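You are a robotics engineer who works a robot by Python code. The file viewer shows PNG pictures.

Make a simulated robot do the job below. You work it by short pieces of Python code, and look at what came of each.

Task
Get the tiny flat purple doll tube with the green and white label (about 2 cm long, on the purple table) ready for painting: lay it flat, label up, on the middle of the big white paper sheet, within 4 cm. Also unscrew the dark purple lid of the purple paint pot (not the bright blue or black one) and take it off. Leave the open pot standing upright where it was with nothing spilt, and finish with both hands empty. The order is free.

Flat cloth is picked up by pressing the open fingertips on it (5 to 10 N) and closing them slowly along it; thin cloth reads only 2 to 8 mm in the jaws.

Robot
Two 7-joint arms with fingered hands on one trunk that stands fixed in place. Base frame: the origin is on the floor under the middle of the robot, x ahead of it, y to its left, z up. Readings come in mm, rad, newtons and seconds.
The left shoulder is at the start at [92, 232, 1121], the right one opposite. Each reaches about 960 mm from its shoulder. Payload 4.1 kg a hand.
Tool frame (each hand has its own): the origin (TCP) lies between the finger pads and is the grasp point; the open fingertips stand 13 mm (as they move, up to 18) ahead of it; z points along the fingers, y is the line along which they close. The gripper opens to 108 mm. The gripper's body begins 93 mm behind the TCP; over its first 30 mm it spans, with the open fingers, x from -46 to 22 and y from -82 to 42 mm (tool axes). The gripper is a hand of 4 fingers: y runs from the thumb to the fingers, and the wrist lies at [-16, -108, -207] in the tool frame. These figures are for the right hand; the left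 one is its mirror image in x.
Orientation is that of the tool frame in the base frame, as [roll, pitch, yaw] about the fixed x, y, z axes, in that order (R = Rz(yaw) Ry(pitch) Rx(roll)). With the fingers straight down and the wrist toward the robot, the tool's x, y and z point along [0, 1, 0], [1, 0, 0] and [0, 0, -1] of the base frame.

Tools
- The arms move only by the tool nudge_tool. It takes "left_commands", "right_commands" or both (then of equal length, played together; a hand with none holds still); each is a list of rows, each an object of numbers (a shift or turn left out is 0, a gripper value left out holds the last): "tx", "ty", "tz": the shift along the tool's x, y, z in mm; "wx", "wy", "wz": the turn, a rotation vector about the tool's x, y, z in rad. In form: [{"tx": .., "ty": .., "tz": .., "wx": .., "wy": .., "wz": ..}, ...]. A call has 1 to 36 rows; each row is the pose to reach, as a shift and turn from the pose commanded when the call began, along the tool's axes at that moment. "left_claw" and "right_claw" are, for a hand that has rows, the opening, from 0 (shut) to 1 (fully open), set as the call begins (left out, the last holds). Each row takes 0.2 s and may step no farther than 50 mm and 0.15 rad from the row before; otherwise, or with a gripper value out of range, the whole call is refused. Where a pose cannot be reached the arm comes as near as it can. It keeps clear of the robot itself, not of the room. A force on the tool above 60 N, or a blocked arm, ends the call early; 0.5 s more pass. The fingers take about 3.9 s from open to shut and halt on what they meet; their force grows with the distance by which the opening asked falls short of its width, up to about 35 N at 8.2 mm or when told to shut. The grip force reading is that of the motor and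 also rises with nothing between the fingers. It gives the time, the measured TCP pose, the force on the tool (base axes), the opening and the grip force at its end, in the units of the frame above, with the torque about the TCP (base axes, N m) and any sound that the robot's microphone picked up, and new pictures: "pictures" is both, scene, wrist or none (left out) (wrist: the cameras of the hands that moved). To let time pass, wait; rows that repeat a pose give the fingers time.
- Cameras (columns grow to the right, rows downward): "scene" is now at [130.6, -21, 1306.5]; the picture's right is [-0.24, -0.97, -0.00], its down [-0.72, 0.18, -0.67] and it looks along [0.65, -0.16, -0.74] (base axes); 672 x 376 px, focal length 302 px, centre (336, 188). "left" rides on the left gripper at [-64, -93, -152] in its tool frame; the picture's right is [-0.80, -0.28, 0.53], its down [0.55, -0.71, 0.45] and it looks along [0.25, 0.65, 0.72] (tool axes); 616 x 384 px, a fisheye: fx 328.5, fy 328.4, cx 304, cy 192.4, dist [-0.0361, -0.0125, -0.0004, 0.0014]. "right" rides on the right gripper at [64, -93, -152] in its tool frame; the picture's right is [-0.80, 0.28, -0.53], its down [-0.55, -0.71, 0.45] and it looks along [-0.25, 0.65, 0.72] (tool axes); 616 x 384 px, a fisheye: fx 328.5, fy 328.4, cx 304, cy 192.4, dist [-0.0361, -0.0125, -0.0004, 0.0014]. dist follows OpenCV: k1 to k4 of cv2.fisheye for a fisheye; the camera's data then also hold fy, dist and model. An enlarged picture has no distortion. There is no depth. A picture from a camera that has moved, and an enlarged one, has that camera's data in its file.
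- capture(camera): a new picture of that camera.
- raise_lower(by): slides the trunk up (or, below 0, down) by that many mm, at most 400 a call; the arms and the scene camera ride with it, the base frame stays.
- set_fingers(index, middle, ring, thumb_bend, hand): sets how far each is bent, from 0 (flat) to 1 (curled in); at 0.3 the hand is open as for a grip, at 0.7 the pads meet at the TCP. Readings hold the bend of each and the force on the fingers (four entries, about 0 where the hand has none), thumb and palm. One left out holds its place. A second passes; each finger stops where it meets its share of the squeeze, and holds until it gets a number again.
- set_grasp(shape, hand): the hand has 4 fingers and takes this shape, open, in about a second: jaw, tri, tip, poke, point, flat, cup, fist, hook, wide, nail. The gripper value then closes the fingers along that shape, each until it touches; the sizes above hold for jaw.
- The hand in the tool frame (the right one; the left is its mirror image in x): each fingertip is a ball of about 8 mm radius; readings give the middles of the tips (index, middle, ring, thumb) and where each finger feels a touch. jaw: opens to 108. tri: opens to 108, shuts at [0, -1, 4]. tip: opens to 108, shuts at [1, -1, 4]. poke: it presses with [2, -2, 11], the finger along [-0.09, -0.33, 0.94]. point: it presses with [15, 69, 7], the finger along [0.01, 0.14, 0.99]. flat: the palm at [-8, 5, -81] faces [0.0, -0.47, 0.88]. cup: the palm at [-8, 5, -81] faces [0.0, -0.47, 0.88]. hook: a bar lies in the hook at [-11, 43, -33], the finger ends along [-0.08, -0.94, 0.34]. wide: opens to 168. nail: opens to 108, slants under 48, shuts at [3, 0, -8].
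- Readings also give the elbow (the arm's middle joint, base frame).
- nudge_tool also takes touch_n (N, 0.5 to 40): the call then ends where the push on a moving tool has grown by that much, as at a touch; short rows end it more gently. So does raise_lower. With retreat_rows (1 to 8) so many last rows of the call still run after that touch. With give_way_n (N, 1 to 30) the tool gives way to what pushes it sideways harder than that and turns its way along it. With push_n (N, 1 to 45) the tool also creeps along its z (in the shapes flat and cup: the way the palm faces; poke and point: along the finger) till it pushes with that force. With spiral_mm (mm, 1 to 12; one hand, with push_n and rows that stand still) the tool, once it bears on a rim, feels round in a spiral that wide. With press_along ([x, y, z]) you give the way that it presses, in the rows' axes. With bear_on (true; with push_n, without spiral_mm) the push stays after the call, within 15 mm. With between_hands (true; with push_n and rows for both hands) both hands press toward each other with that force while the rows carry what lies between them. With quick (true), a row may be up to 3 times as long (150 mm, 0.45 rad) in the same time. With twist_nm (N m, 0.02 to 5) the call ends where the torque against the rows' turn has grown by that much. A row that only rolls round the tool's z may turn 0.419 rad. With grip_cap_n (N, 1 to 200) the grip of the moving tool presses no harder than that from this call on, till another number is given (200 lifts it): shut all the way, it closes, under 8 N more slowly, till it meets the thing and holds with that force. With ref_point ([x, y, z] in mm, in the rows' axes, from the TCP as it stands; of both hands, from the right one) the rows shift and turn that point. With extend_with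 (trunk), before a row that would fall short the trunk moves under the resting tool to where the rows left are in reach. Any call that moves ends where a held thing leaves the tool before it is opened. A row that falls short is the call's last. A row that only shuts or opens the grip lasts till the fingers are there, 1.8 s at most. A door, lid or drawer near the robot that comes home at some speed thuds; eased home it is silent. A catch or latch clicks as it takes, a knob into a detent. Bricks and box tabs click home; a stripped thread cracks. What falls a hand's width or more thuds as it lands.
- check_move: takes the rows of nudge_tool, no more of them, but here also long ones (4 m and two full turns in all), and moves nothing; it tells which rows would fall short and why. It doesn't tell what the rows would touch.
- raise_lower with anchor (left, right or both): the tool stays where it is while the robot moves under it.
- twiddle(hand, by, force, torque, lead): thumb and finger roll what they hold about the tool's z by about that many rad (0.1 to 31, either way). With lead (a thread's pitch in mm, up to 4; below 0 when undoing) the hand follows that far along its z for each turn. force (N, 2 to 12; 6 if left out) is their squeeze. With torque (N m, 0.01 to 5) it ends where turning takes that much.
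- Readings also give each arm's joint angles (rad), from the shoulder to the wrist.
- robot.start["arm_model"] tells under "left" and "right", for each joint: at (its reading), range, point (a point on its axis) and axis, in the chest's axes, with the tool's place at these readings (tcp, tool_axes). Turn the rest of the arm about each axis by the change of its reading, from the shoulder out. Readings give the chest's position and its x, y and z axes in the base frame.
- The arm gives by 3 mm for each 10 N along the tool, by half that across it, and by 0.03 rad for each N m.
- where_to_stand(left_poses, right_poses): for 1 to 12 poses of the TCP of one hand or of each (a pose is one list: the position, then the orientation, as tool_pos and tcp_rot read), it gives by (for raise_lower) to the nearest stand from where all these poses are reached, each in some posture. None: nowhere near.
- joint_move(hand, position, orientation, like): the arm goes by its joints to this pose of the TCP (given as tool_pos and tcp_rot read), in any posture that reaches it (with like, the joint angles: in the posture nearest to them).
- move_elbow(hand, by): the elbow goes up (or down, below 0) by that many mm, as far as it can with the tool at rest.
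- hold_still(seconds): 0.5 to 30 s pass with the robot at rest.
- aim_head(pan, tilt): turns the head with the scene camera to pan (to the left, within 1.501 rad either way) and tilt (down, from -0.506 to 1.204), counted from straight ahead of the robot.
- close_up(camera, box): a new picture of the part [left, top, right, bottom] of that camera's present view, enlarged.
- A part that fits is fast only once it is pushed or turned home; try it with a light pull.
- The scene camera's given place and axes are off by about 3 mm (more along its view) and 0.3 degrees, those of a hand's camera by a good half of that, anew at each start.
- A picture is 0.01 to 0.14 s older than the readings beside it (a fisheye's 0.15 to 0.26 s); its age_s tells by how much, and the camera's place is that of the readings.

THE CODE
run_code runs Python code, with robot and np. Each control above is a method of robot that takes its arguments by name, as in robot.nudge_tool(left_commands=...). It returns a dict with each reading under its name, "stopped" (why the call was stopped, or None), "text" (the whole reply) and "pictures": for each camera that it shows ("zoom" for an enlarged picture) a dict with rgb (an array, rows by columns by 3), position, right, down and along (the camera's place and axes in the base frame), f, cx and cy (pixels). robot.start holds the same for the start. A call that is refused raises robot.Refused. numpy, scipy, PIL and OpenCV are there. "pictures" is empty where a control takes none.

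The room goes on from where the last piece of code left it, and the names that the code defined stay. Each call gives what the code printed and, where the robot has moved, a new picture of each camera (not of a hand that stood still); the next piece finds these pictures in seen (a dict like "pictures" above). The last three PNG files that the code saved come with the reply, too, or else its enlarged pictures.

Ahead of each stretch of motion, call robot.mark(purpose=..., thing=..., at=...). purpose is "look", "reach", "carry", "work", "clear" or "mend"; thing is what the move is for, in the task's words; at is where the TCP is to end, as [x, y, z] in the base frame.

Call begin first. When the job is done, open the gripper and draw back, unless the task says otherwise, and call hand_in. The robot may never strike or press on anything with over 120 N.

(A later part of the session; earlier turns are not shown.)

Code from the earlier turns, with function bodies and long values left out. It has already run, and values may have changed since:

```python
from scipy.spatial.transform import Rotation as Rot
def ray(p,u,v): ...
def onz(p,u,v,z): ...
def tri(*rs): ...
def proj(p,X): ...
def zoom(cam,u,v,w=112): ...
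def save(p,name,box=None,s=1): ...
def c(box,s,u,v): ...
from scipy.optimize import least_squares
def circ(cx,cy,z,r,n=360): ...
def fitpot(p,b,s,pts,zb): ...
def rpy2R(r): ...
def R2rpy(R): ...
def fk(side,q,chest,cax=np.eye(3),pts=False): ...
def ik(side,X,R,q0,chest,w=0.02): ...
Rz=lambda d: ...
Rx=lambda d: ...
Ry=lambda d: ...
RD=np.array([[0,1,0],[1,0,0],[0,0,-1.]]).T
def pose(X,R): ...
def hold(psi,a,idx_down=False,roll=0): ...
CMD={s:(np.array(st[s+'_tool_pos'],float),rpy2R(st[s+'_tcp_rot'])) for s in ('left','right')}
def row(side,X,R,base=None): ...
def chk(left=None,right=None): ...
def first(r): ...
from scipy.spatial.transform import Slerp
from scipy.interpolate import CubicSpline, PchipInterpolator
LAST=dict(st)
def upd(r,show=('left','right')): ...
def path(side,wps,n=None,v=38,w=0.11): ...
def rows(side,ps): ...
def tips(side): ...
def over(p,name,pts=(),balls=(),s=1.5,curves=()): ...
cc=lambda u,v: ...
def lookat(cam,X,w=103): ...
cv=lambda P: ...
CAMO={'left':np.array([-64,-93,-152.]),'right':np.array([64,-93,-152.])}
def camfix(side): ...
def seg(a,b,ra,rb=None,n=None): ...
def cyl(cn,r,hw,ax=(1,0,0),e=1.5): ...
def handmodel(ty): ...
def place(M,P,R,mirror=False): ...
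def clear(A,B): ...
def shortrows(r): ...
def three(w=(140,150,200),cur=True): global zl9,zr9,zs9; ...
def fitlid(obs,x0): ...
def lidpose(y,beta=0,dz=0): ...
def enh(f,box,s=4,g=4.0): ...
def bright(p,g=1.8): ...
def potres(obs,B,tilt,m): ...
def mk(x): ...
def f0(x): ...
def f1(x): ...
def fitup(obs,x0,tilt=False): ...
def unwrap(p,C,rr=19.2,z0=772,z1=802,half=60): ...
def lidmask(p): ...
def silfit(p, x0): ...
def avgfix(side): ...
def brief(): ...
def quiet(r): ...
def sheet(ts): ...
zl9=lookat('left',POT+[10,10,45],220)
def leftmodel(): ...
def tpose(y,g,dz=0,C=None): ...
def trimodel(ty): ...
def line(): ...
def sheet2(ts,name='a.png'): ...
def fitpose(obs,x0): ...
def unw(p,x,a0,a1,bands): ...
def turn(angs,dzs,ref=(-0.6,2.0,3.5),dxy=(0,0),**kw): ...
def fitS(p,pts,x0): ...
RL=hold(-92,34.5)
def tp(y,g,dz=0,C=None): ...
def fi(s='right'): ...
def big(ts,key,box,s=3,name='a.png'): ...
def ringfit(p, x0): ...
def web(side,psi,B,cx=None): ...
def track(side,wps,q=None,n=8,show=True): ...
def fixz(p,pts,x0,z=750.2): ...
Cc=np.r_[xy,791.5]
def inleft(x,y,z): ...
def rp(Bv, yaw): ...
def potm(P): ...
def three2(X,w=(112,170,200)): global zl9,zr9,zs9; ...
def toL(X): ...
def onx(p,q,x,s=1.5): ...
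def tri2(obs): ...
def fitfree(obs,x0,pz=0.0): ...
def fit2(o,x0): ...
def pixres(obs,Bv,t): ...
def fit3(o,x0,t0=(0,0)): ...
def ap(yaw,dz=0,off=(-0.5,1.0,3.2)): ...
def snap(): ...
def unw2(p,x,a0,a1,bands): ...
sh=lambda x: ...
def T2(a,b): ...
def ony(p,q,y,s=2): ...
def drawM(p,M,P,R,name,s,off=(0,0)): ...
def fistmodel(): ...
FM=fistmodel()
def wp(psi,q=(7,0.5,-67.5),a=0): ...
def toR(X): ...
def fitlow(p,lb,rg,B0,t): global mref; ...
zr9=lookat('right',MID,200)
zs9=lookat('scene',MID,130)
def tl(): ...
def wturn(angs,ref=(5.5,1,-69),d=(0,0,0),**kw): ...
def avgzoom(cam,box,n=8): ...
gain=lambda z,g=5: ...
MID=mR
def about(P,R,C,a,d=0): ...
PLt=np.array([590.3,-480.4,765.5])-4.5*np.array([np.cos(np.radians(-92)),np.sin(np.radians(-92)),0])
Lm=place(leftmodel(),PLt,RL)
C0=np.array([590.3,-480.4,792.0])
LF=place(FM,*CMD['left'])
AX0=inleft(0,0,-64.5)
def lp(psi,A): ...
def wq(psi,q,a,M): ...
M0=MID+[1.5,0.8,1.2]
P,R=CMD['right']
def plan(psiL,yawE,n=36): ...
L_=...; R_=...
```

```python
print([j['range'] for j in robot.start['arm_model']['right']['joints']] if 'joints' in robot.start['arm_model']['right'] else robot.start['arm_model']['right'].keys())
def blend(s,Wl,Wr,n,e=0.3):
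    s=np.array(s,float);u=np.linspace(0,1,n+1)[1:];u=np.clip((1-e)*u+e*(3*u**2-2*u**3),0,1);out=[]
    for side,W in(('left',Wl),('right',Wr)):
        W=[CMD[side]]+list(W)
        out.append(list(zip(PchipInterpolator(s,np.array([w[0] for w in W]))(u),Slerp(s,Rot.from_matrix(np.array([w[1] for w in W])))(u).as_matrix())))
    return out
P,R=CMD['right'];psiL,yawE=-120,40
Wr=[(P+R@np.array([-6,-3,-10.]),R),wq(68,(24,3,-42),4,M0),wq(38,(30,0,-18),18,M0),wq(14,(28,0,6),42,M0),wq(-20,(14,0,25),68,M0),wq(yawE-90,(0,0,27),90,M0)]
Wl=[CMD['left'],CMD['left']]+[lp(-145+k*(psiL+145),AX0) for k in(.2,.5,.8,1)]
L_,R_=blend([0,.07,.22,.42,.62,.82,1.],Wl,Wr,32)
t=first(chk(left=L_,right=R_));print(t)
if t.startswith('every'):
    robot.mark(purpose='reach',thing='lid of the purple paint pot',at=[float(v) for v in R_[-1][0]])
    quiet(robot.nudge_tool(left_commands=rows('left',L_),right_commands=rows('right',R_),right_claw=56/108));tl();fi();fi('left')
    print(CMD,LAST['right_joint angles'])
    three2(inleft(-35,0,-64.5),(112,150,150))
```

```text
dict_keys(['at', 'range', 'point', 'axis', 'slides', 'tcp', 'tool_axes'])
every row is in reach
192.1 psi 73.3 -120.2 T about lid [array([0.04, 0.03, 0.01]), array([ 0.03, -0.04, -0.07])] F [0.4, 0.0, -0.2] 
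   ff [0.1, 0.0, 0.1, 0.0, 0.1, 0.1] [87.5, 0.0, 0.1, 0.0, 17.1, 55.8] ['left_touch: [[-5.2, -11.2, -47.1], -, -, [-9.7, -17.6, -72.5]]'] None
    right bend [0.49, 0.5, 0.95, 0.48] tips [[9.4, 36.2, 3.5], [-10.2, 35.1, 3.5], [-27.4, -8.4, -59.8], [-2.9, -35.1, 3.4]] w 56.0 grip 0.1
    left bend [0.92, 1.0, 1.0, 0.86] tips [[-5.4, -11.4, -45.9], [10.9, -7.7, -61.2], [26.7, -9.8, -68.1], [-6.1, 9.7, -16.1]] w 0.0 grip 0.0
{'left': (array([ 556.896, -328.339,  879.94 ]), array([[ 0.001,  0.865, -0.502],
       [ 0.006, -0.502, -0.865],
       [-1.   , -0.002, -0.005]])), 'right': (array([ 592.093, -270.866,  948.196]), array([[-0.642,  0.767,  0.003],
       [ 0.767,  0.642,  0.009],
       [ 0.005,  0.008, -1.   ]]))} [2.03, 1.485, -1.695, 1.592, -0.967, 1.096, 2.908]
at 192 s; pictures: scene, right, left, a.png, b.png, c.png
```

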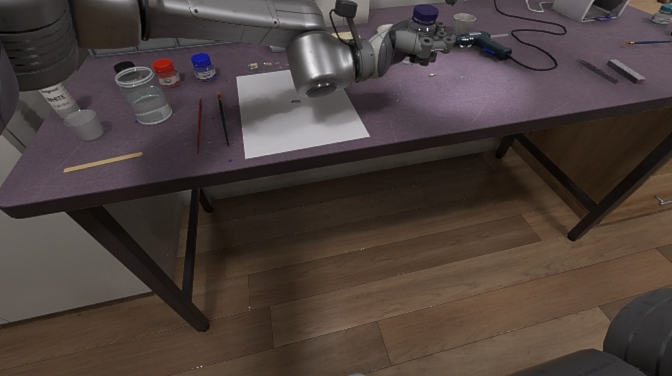

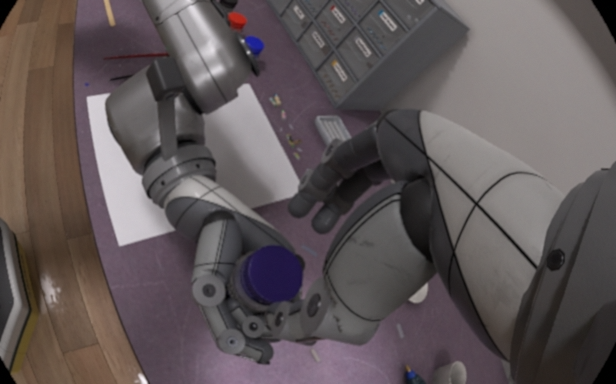

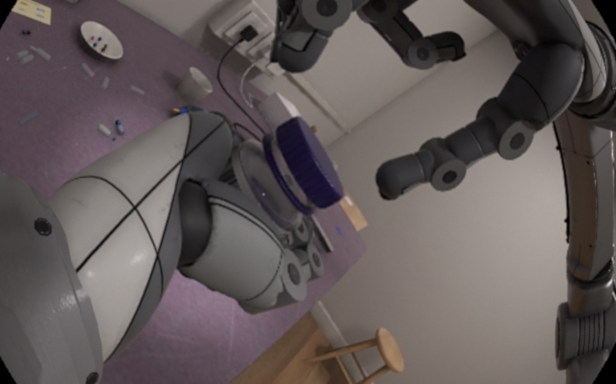

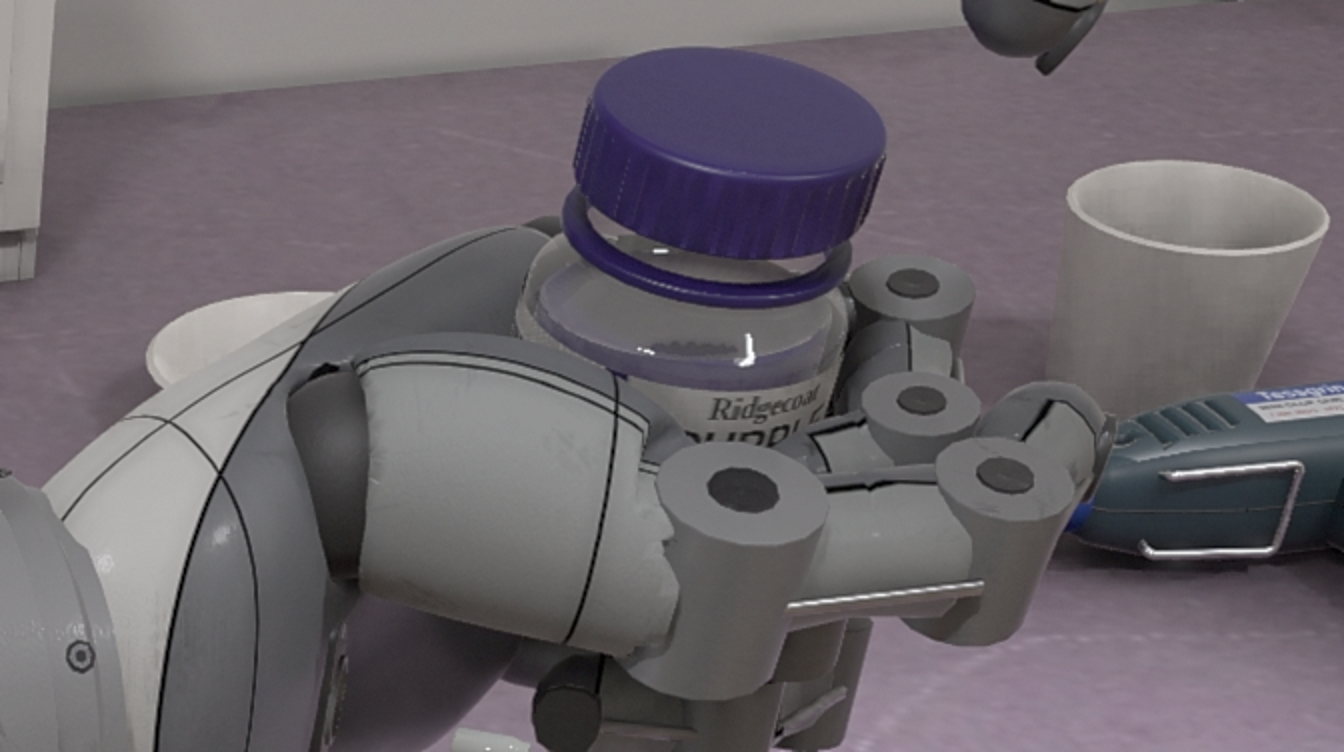

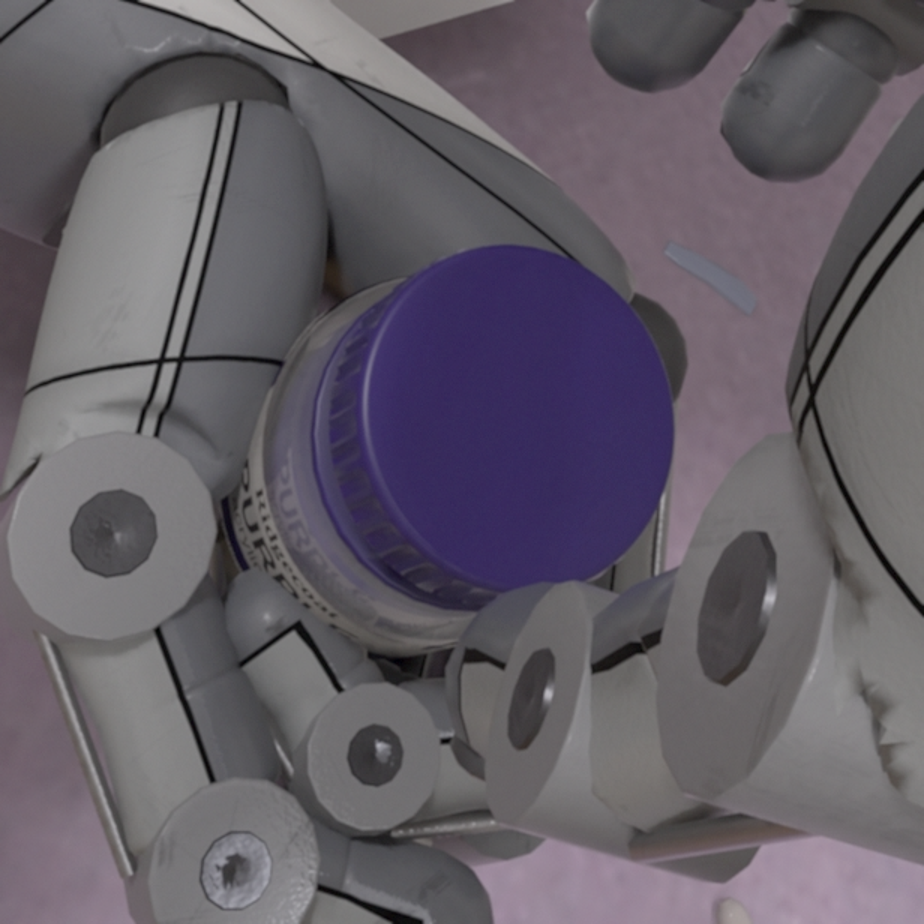

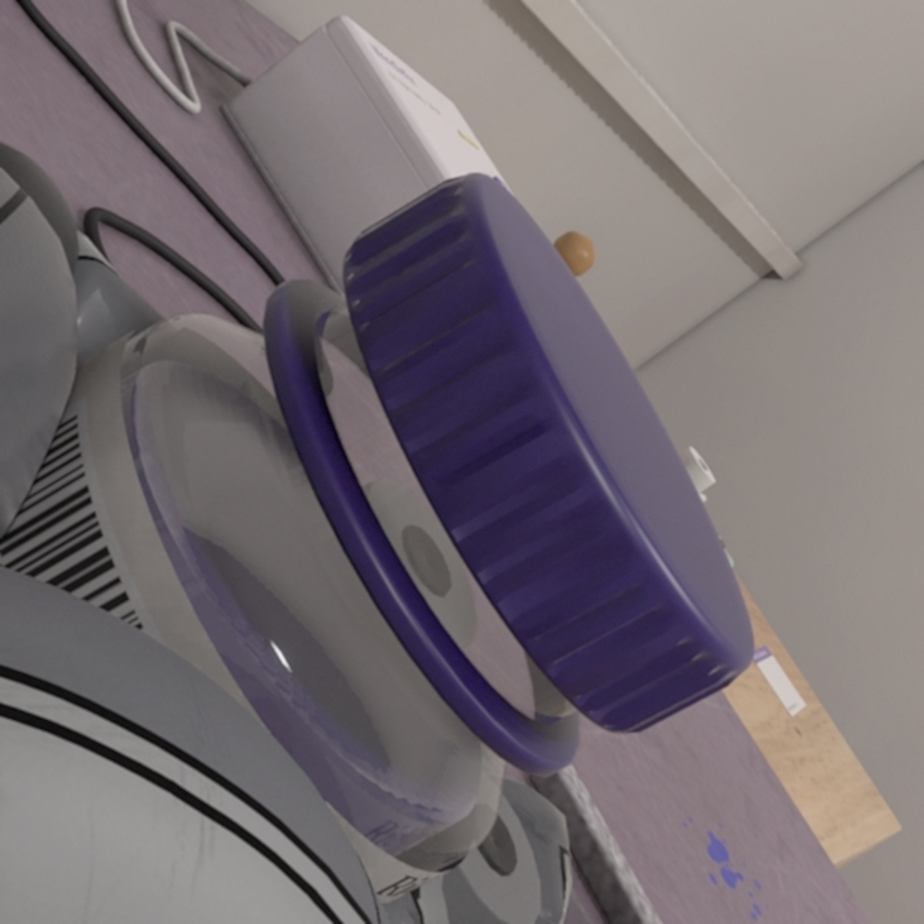

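```python
def ring(C,n,h,r,N=720):
    n=np.array(n)/np.linalg.norm(n);a=np.cross(n,[0,1,0]);a/=np.linalg.norm(a);b=np.cross(n,a);t=np.linspace(0,2*np.pi,N)
    return np.array(C)+n*h+r*(np.outer(np.cos(t),a)+np.outer(np.sin(t),b))
def cdistance(p,s,pts,C3,off=(0,0)):
    u=((proj(p,C3)+.5)*s+off).astype(np.float32);d=[]
    A=u[:-1].astype(float);u64=(proj(p,C3)+.5)*s+off;A=u64[:-1];B=u64[1:];AB=B-A
    for q in np.array(pts,float):
        t=np.clip(((q-A)*AB).sum(1)/(AB**2).sum(1),0,1);D=q-(A+AB*t[:,None]);k=np.argmin((D**2).sum(1))
        d.append(np.sign(AB[k,0]*D[k,1]-AB[k,1]*D[k,0])*np.linalg.norm(D[k]))
    return np.array(d)
obsR=[(510,246),(570,259),(620,295),(655,350),(674,425),(665,490),(630,553),(450,258),(410,285),(366,390),(370,450),(398,517),(450,570)]
obsLt=[(540,225),(600,312),(660,422),(710,530),(745,615),(490,245),(530,355),(590,470),(650,570),(710,650)]
obsLb=[(350,310),(385,410),(440,520),(500,615),(560,690)]
obsSt=[(700,48),(620,60),(800,68),(870,110),(610,120),(700,167),(800,177),(870,160)];obsSb=[(590,202),(650,238),(740,257),(830,252)]
def f(x):
    C=x[:3];n=[x[3],x[4],1];o=x[5:7]
    T=ring(C,n,x[7],x[8]);B=ring(C,n,-x[7],19.3)
    return np.r_[cdistance(zr9,1.5,obsR,T),cdistance(zl9,1.5,obsLt,T)*.7,cdistance(zl9,1.5,obsLb,B)*.7,cdistance(zs9,2,obsSt,T,o),cdistance(zs9,2,obsSb,B,o)]
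r=least_squares(f,[590,-273,921,0,0,-28,25,4.5,18.8],x_scale=[1,1,1,.02,.02,5,5,1,1]);print(r.x,np.std(r.fun))
MID=r.x[:3].copy();nP=np.array([r.x[3],r.x[4],1]);nP/=np.linalg.norm(nP);print('tilt',np.degrees(np.arccos(nP[2])))
cs=[ring(MID,nP,r.x[7],r.x[8]),ring(MID,nP,-r.x[7],19.3),ring(MID,nP,-41.5,21.5)]
over(zr9,'b.png',curves=cs);over(zl9,'c.png',curves=cs)
print('lid in right',CMD['right'][1].T@(MID-CMD['right'][0]),CMD['right'][1].T@(MID-(np.array(zr9['position'])-CMD['right'][1]@CAMO['right'])),'in left',CMD['left'][1].T@(MID-CMD['left'][0]))
print(robot.start['arm_model']['right']['range'])
```

```text
[ 588.766 -272.403  921.36    -0.114   -0.041   34.976  -19.149    4.481   18.321] 3.078478456140569
tilt 6.9185350819751275
lid in right [ 0.824 -3.742 26.813] [ 0.424 -3.937 26.606] in left [-41.074  -0.64  -64.596]
[[-1.15192, 2.96706], [-0.40143, 2.56563], [-2.56563, 2.56563], [0.03491, 2.51327], [-2.86234, 2.86234], [-2.00713, 2.00713], [-3.00197, 3.00197]]
at 192 s; pictures: b.png, c.png
```

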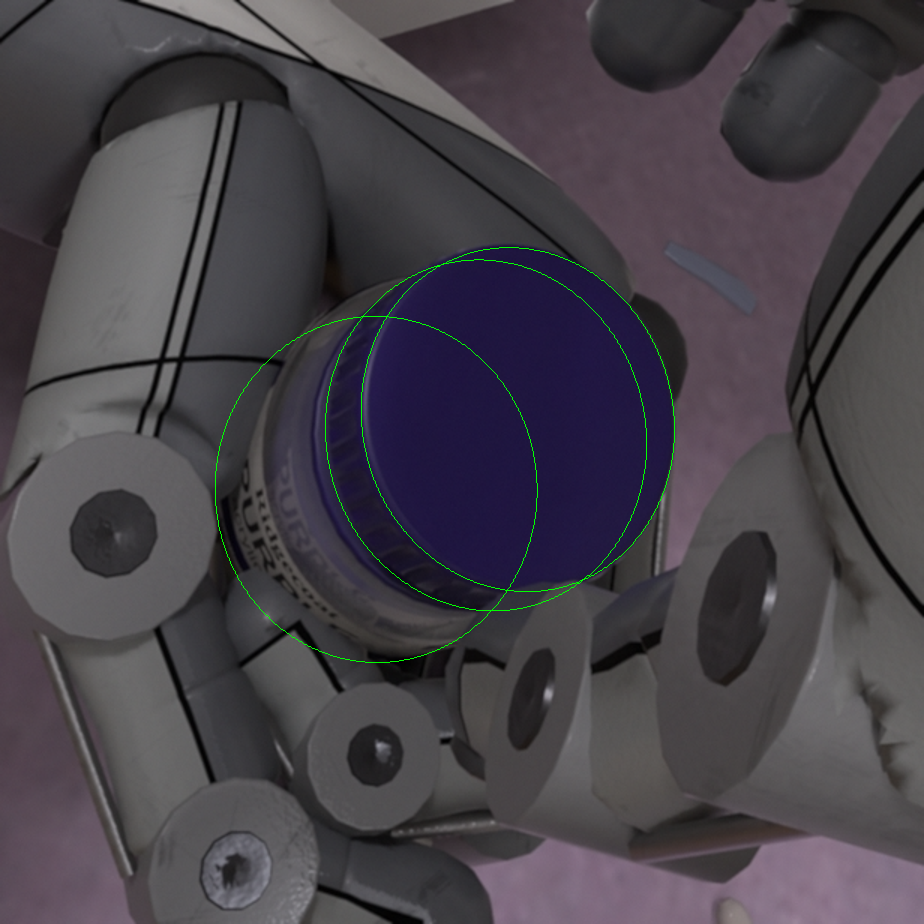

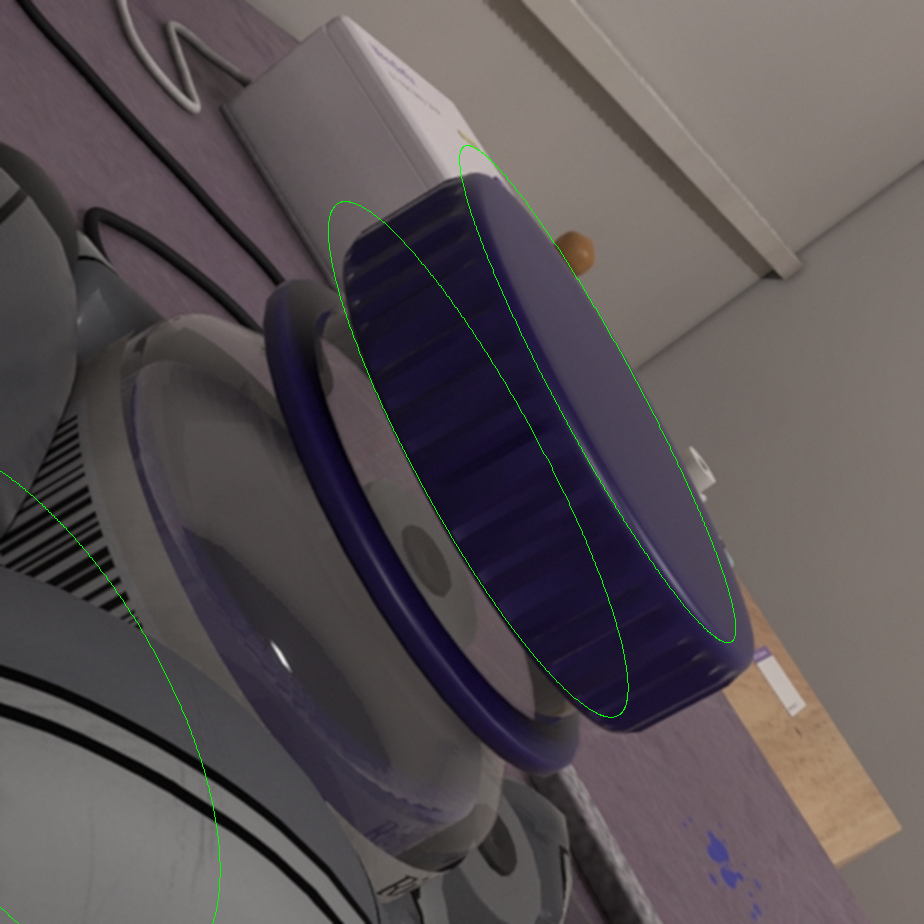

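```python
nP=np.array([-0.105,-0.04,1]);nP/=np.linalg.norm(nP)
v=np.cross([0,0,1],nP);RPOT=Rot.from_rotvec(v/np.linalg.norm(v)*np.arccos(nP[2])).as_matrix()
Rg=RPOT@Rz(42)@RD@Rx(-3);Pg=MID-Rg@np.array([-0.4,1.1,3.3])
print(clear(place(trimodel(36),Pg,Rg,True),place(FM,*CMD['left']))[:3])
R_=path('right',[(Pg+nP*16,Rg),(Pg,Rg)],6)
t=first(chk(right=R_));print(t);track('right',[(Pg,Rg)])
if t.startswith('every'):
    robot.mark(purpose='reach',thing='lid of the purple paint pot',at=[float(v) for v in Pg])
    quiet(robot.nudge_tool(right_commands=rows('right',R_),right_claw=48/108));line();fi()
    print(CMD['right'],Pg)
    three2(MID,(112,150,220))
    over(bright(zr9,1.4),'b.png',curves=[ring(MID,nP,4.5,18.3)])
```

```text
[(12.6, 'thumb', 'index'), (14.9, 'thumb', 'thumb'), (15.3, 'index', 'palm')]
every row is in reach
right [ 1.94  1.58 -1.68  1.72 -0.97  0.88  2.83] 0.0 0.0 elbow [ 219. -559. 1058.] wr [ 489. -372. 1112.] [ 520. -347. 1074.] low 1074
193.8 yaw 42.0 T [0.0, -0.01, 0.01] [-0.01, -0.01, 0.03] F [-0.5, -0.2, -0.7] [-0.1, -0.2, 0.3] ff [0.0, 0.1, 0.0, 0.0, 0.1, 0.0] [87.5, 0.1, 0.1, 0.0, 17.1, 55.6] 
     ['left_touch: [[-4.9, -10.5, -46.8], -, -, [-9.9, -17.6, -72.5]]'] [ 588.809 -275.095  924.575] None []
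    right bend [0.52, 0.52, 0.95, 0.54] tips [[9.0, 32.6, 4.1], [-9.3, 30.6, 4.2], [-26.7, -8.0, -59.5], [-2.6, -32.6, 3.5]] w 47.4 grip 0.1
(array([ 588.809, -275.095,  924.575]), array([[-0.668,  0.731,  0.138],
       [ 0.743,  0.666,  0.068],
       [-0.042,  0.148, -0.988]])) [ 587.223 -273.082  924.429]
at 194 s; pictures: scene, right, a.png, c.png, b.png
```

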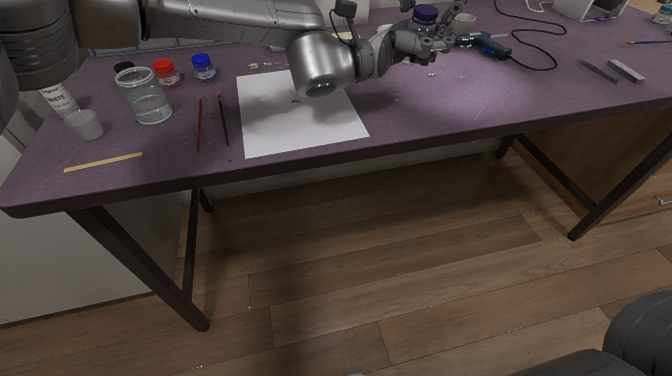

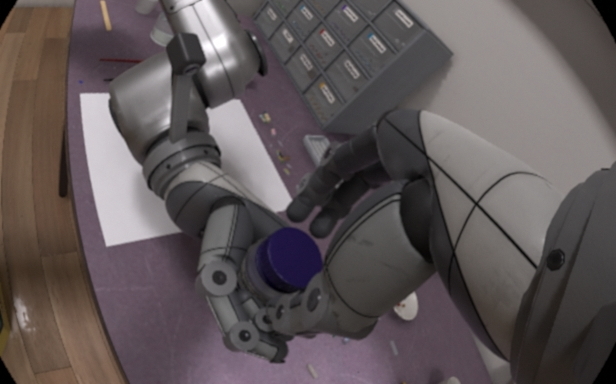

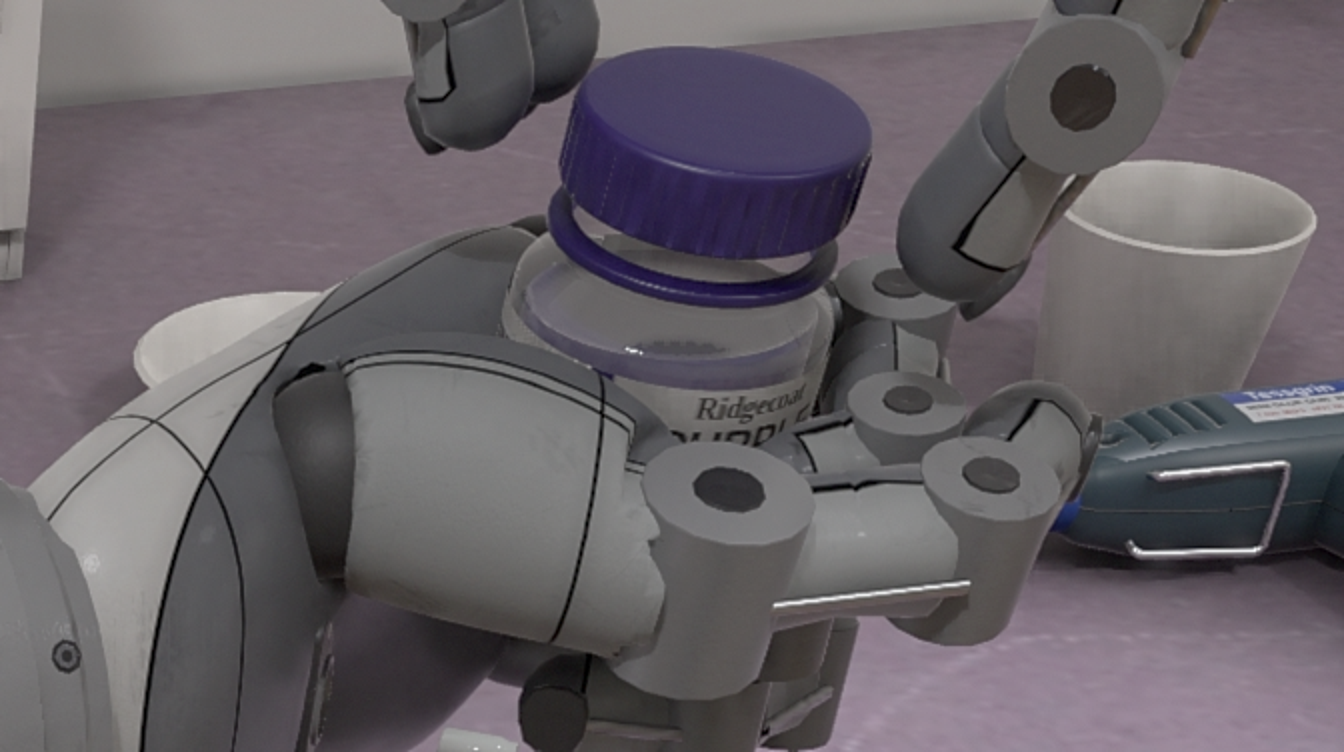

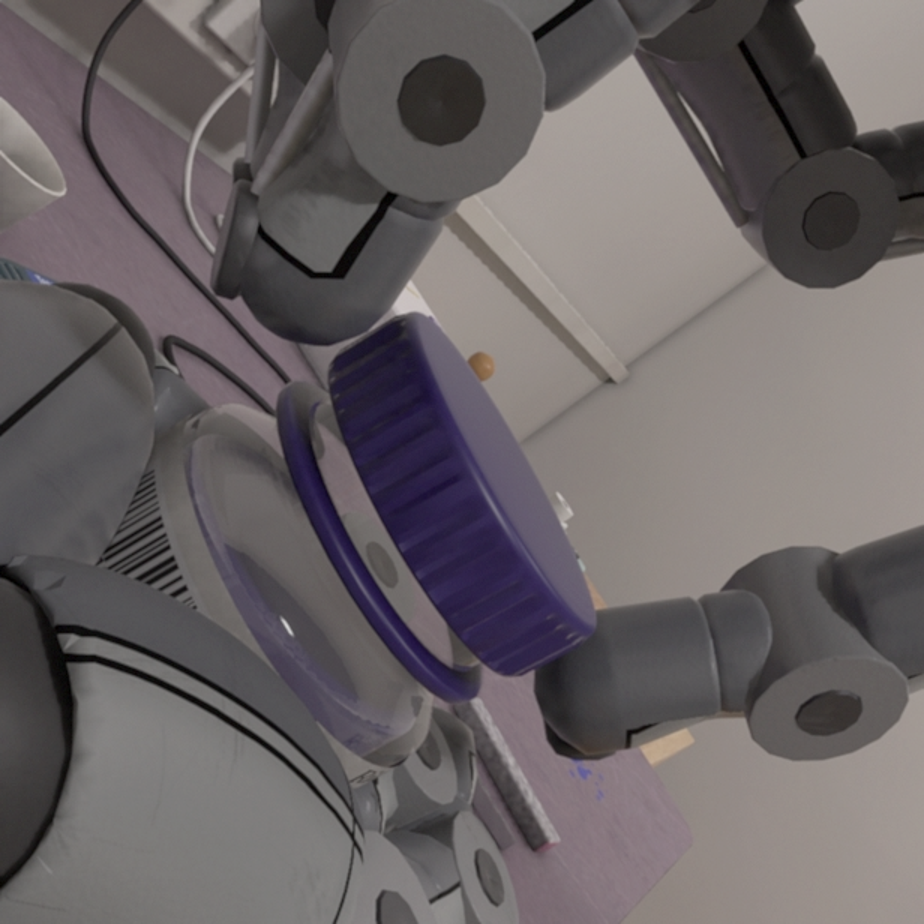

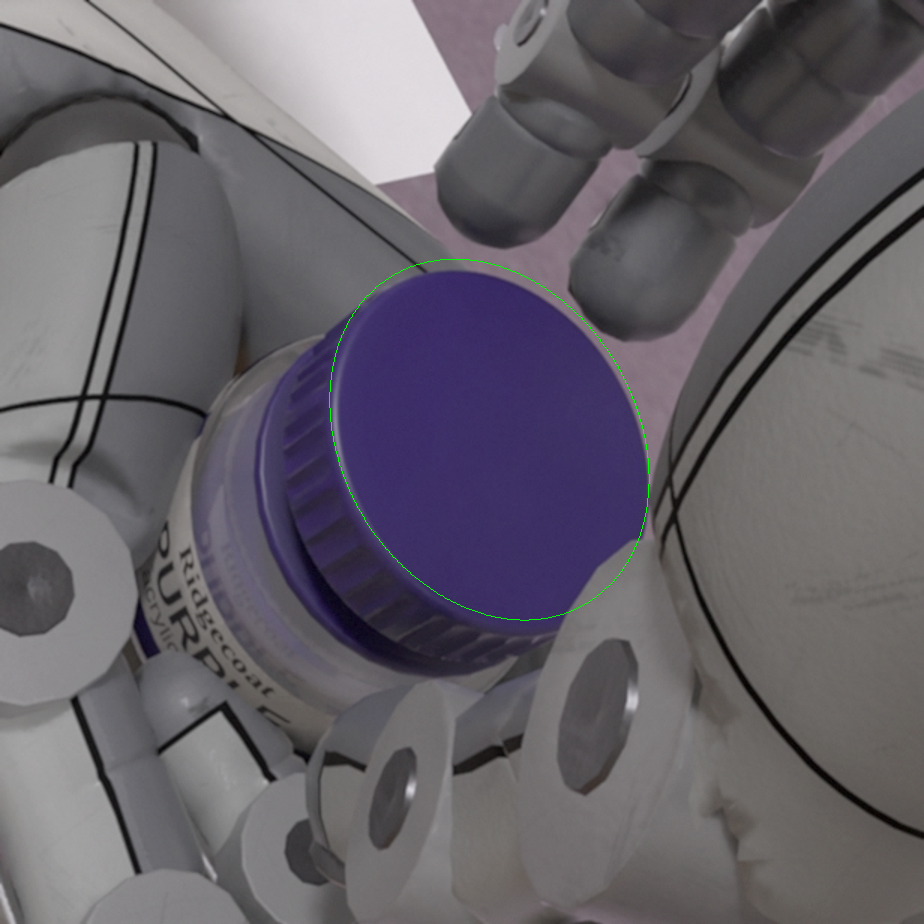

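```python
P,R=CMD['right'];Pc=np.array(zr9['position'])-R@CAMO['right'];print(Pc,R.T@(MID-Pc))
tips=[Pc+R@np.array(t) for t in LAST['right_fingertips']]
over(bright(zl9,1.4),'c.png',balls=[tips[0],tips[1],tips[3]],curves=[ring(MID,nP,4.5,18.3),ring(MID,nP,-4.5,19.2)])
over(bright(zr9,1.4),'b.png',balls=[tips[0],tips[1],tips[3]],curves=[ring(MID,nP,4.5,18.3),ring(MID,nP,-4.5,19.2)])
```

```text
[ 589.018 -274.289  924.451] [1.7   0.614 3.148]
at 194 s; pictures: c.png, b.png
```

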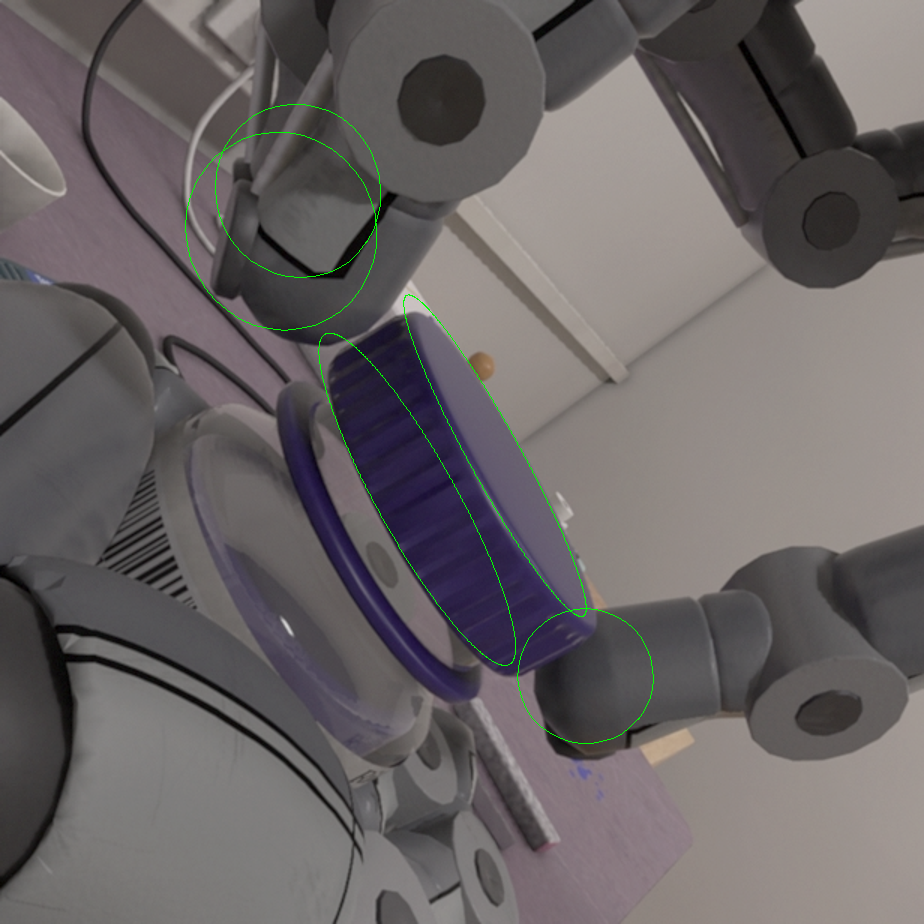

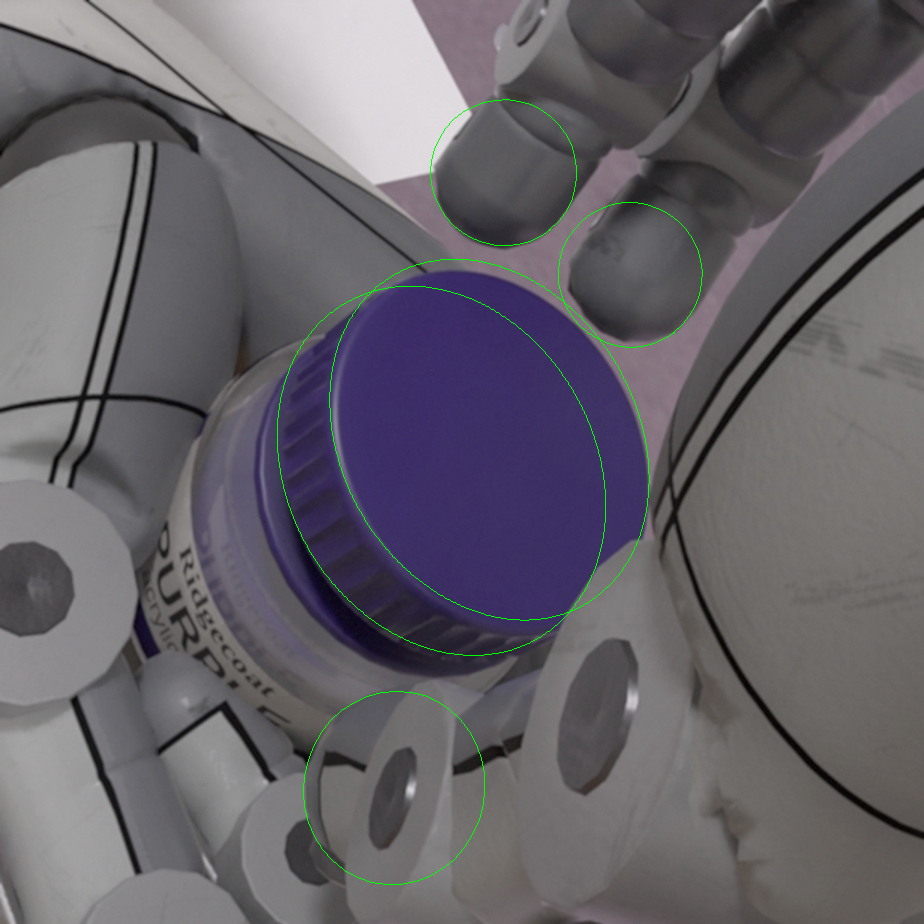

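```python
P,R=CMD['right']
robot.mark(purpose='reach',thing='lid of the purple paint pot',at=[float(v) for v in P+R@np.array([2.2,-.6,.4])])
quiet(robot.nudge_tool(right_commands=[dict(tx=2.2,ty=-0.6,tz=0.4)]*5,right_claw=26/108,grip_cap_n=10));line();fi()
print(CMD['right'][1].T@(MID-CMD['right'][0]))
three2(MID,(112,150,220))
```

```text
195.3 yaw 42.0 T [0.0, 0.0, 0.0] [-0.02, 0.0, 0.01] F [0.7, 0.2, -0.4] [-0.6, 0.9, -0.1] ff [2.5, 3.6, 0.0, 0.0, 6.1, 0.0] [87.7, 0.1, 0.1, 0.0, 17.5, 55.5] 
     ['left_touch: [[-4.6, -10.5, -48.1], -, -, [-9.5, -19.5, -73.6]]', 'right_touch: [[7.2, 18.0, 3.1], [-7.3, 19.5, 2.8], -, [-1.6, -16.8, 1.5]]'] [ 586.109 -273.845  924.725] None []
    right bend [0.59, 0.58, 0.99, 0.58] tips [[9.6, 22.6, 4.4], [-9.3, 24.4, 3.6], [-27.1, -7.6, -65.8], [-0.9, -22.9, 3.1]] w 32.8 grip 7.7
[-0.562  2.405  3.79 ]
at 195 s; pictures: scene, right, a.png, b.png, c.png
```

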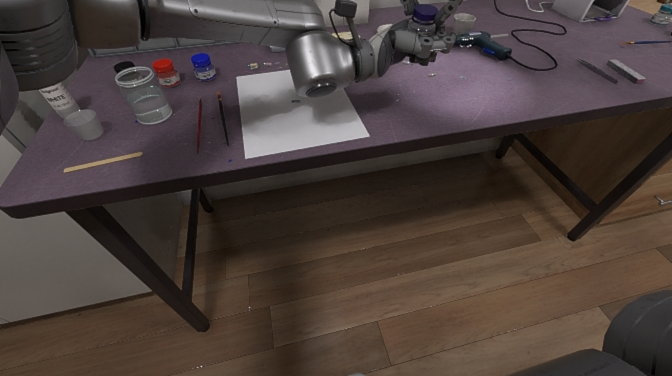

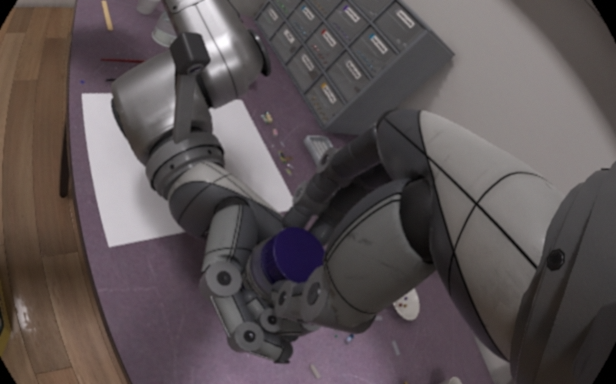

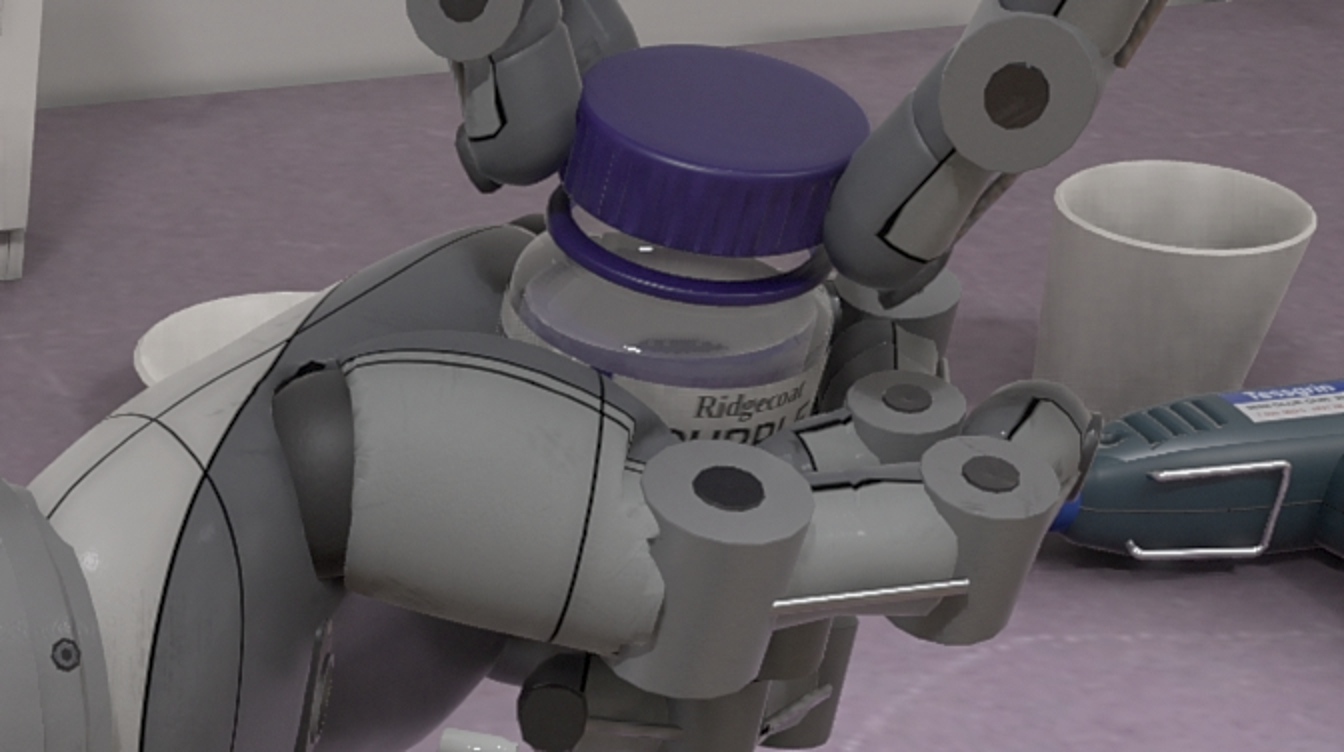

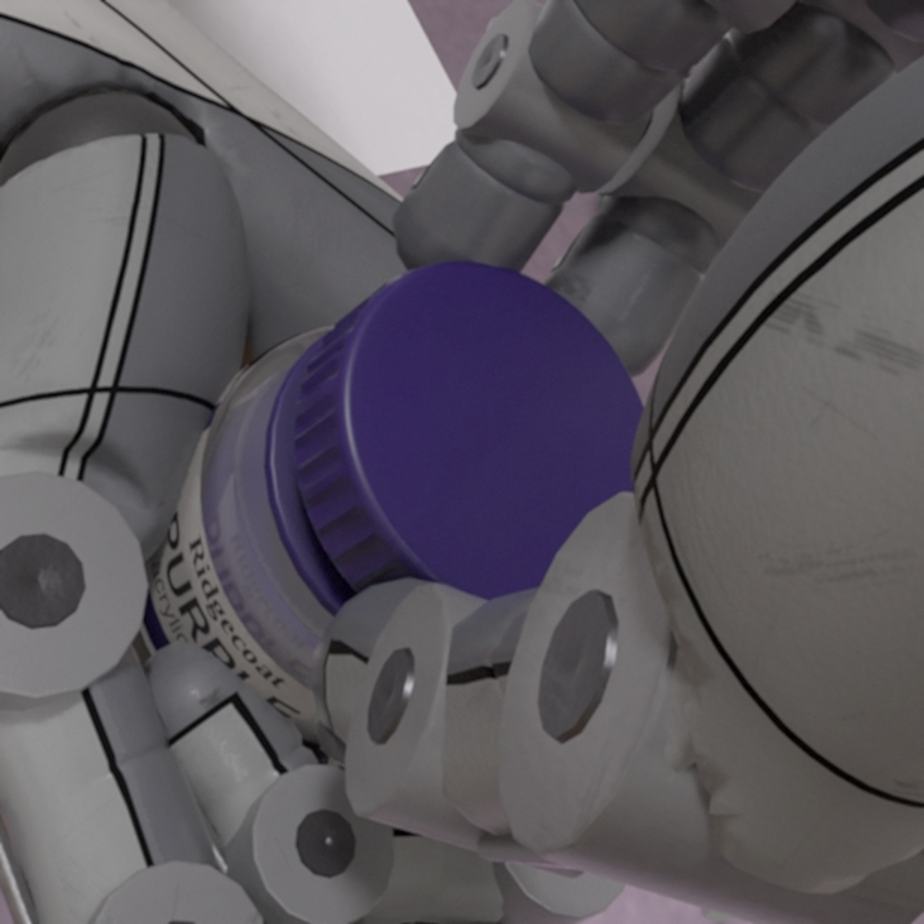

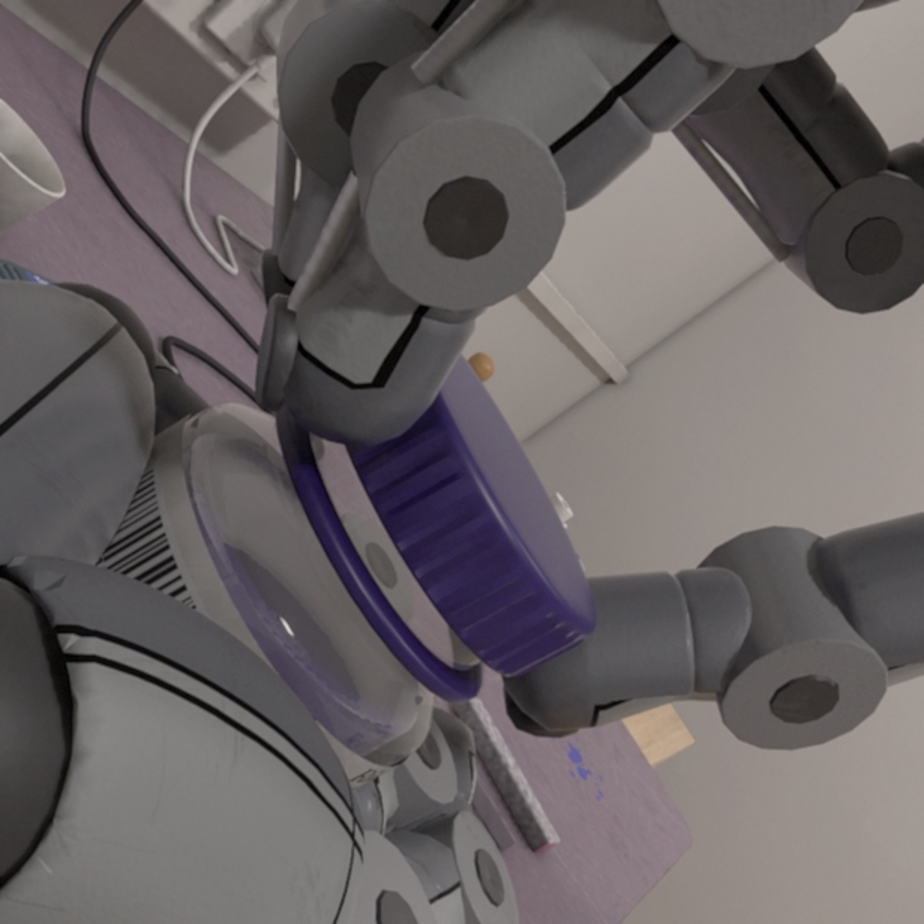

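```python
robot.mark(purpose='clear',thing='purple paint pot',at=[float(v) for v in CMD['left'][0]])
quiet(robot.set_grasp(shape='tip',hand='left'));line();fi();fi('left')
three2(MID-[0,0,15],(112,170,260))
```

```text
196.2 yaw 41.8 T [-0.06, 0.05, -0.04] [-0.09, 0.05, -0.05] F [-1.2, -1.8, 0.3] [2.2, 1.6, -0.3] ff [2.0, 3.4, 0.0, 0.0, 7.5, 0.1] [0.0, 0.1, 0.1, 0.1, 0.1, 2.3] 
     ['right_touch: [[7.6, 16.9, 3.1], [-6.8, 18.4, 2.5], -, [-2.0, -18.0, 2.9]]'] [ 585.33  -273.819  924.039] None []
    right bend [0.59, 0.58, 1.0, 0.59] tips [[9.6, 23.0, 4.5], [-9.3, 24.4, 3.6], [-26.3, -4.3, -71.5], [-1.4, -23.5, 2.9]] w 32.2 grip 8.2
    left bend [0.3, 0.94, 0.95, 0.34] tips [[-2.2, 63.7, 2.0], [10.0, -5.2, -52.4], [26.6, -7.9, -59.6], [7.7, -61.9, 1.1]] w 97.5 grip 0.0
at 196 s; pictures: scene, left, a.png, b.png, c.png
```

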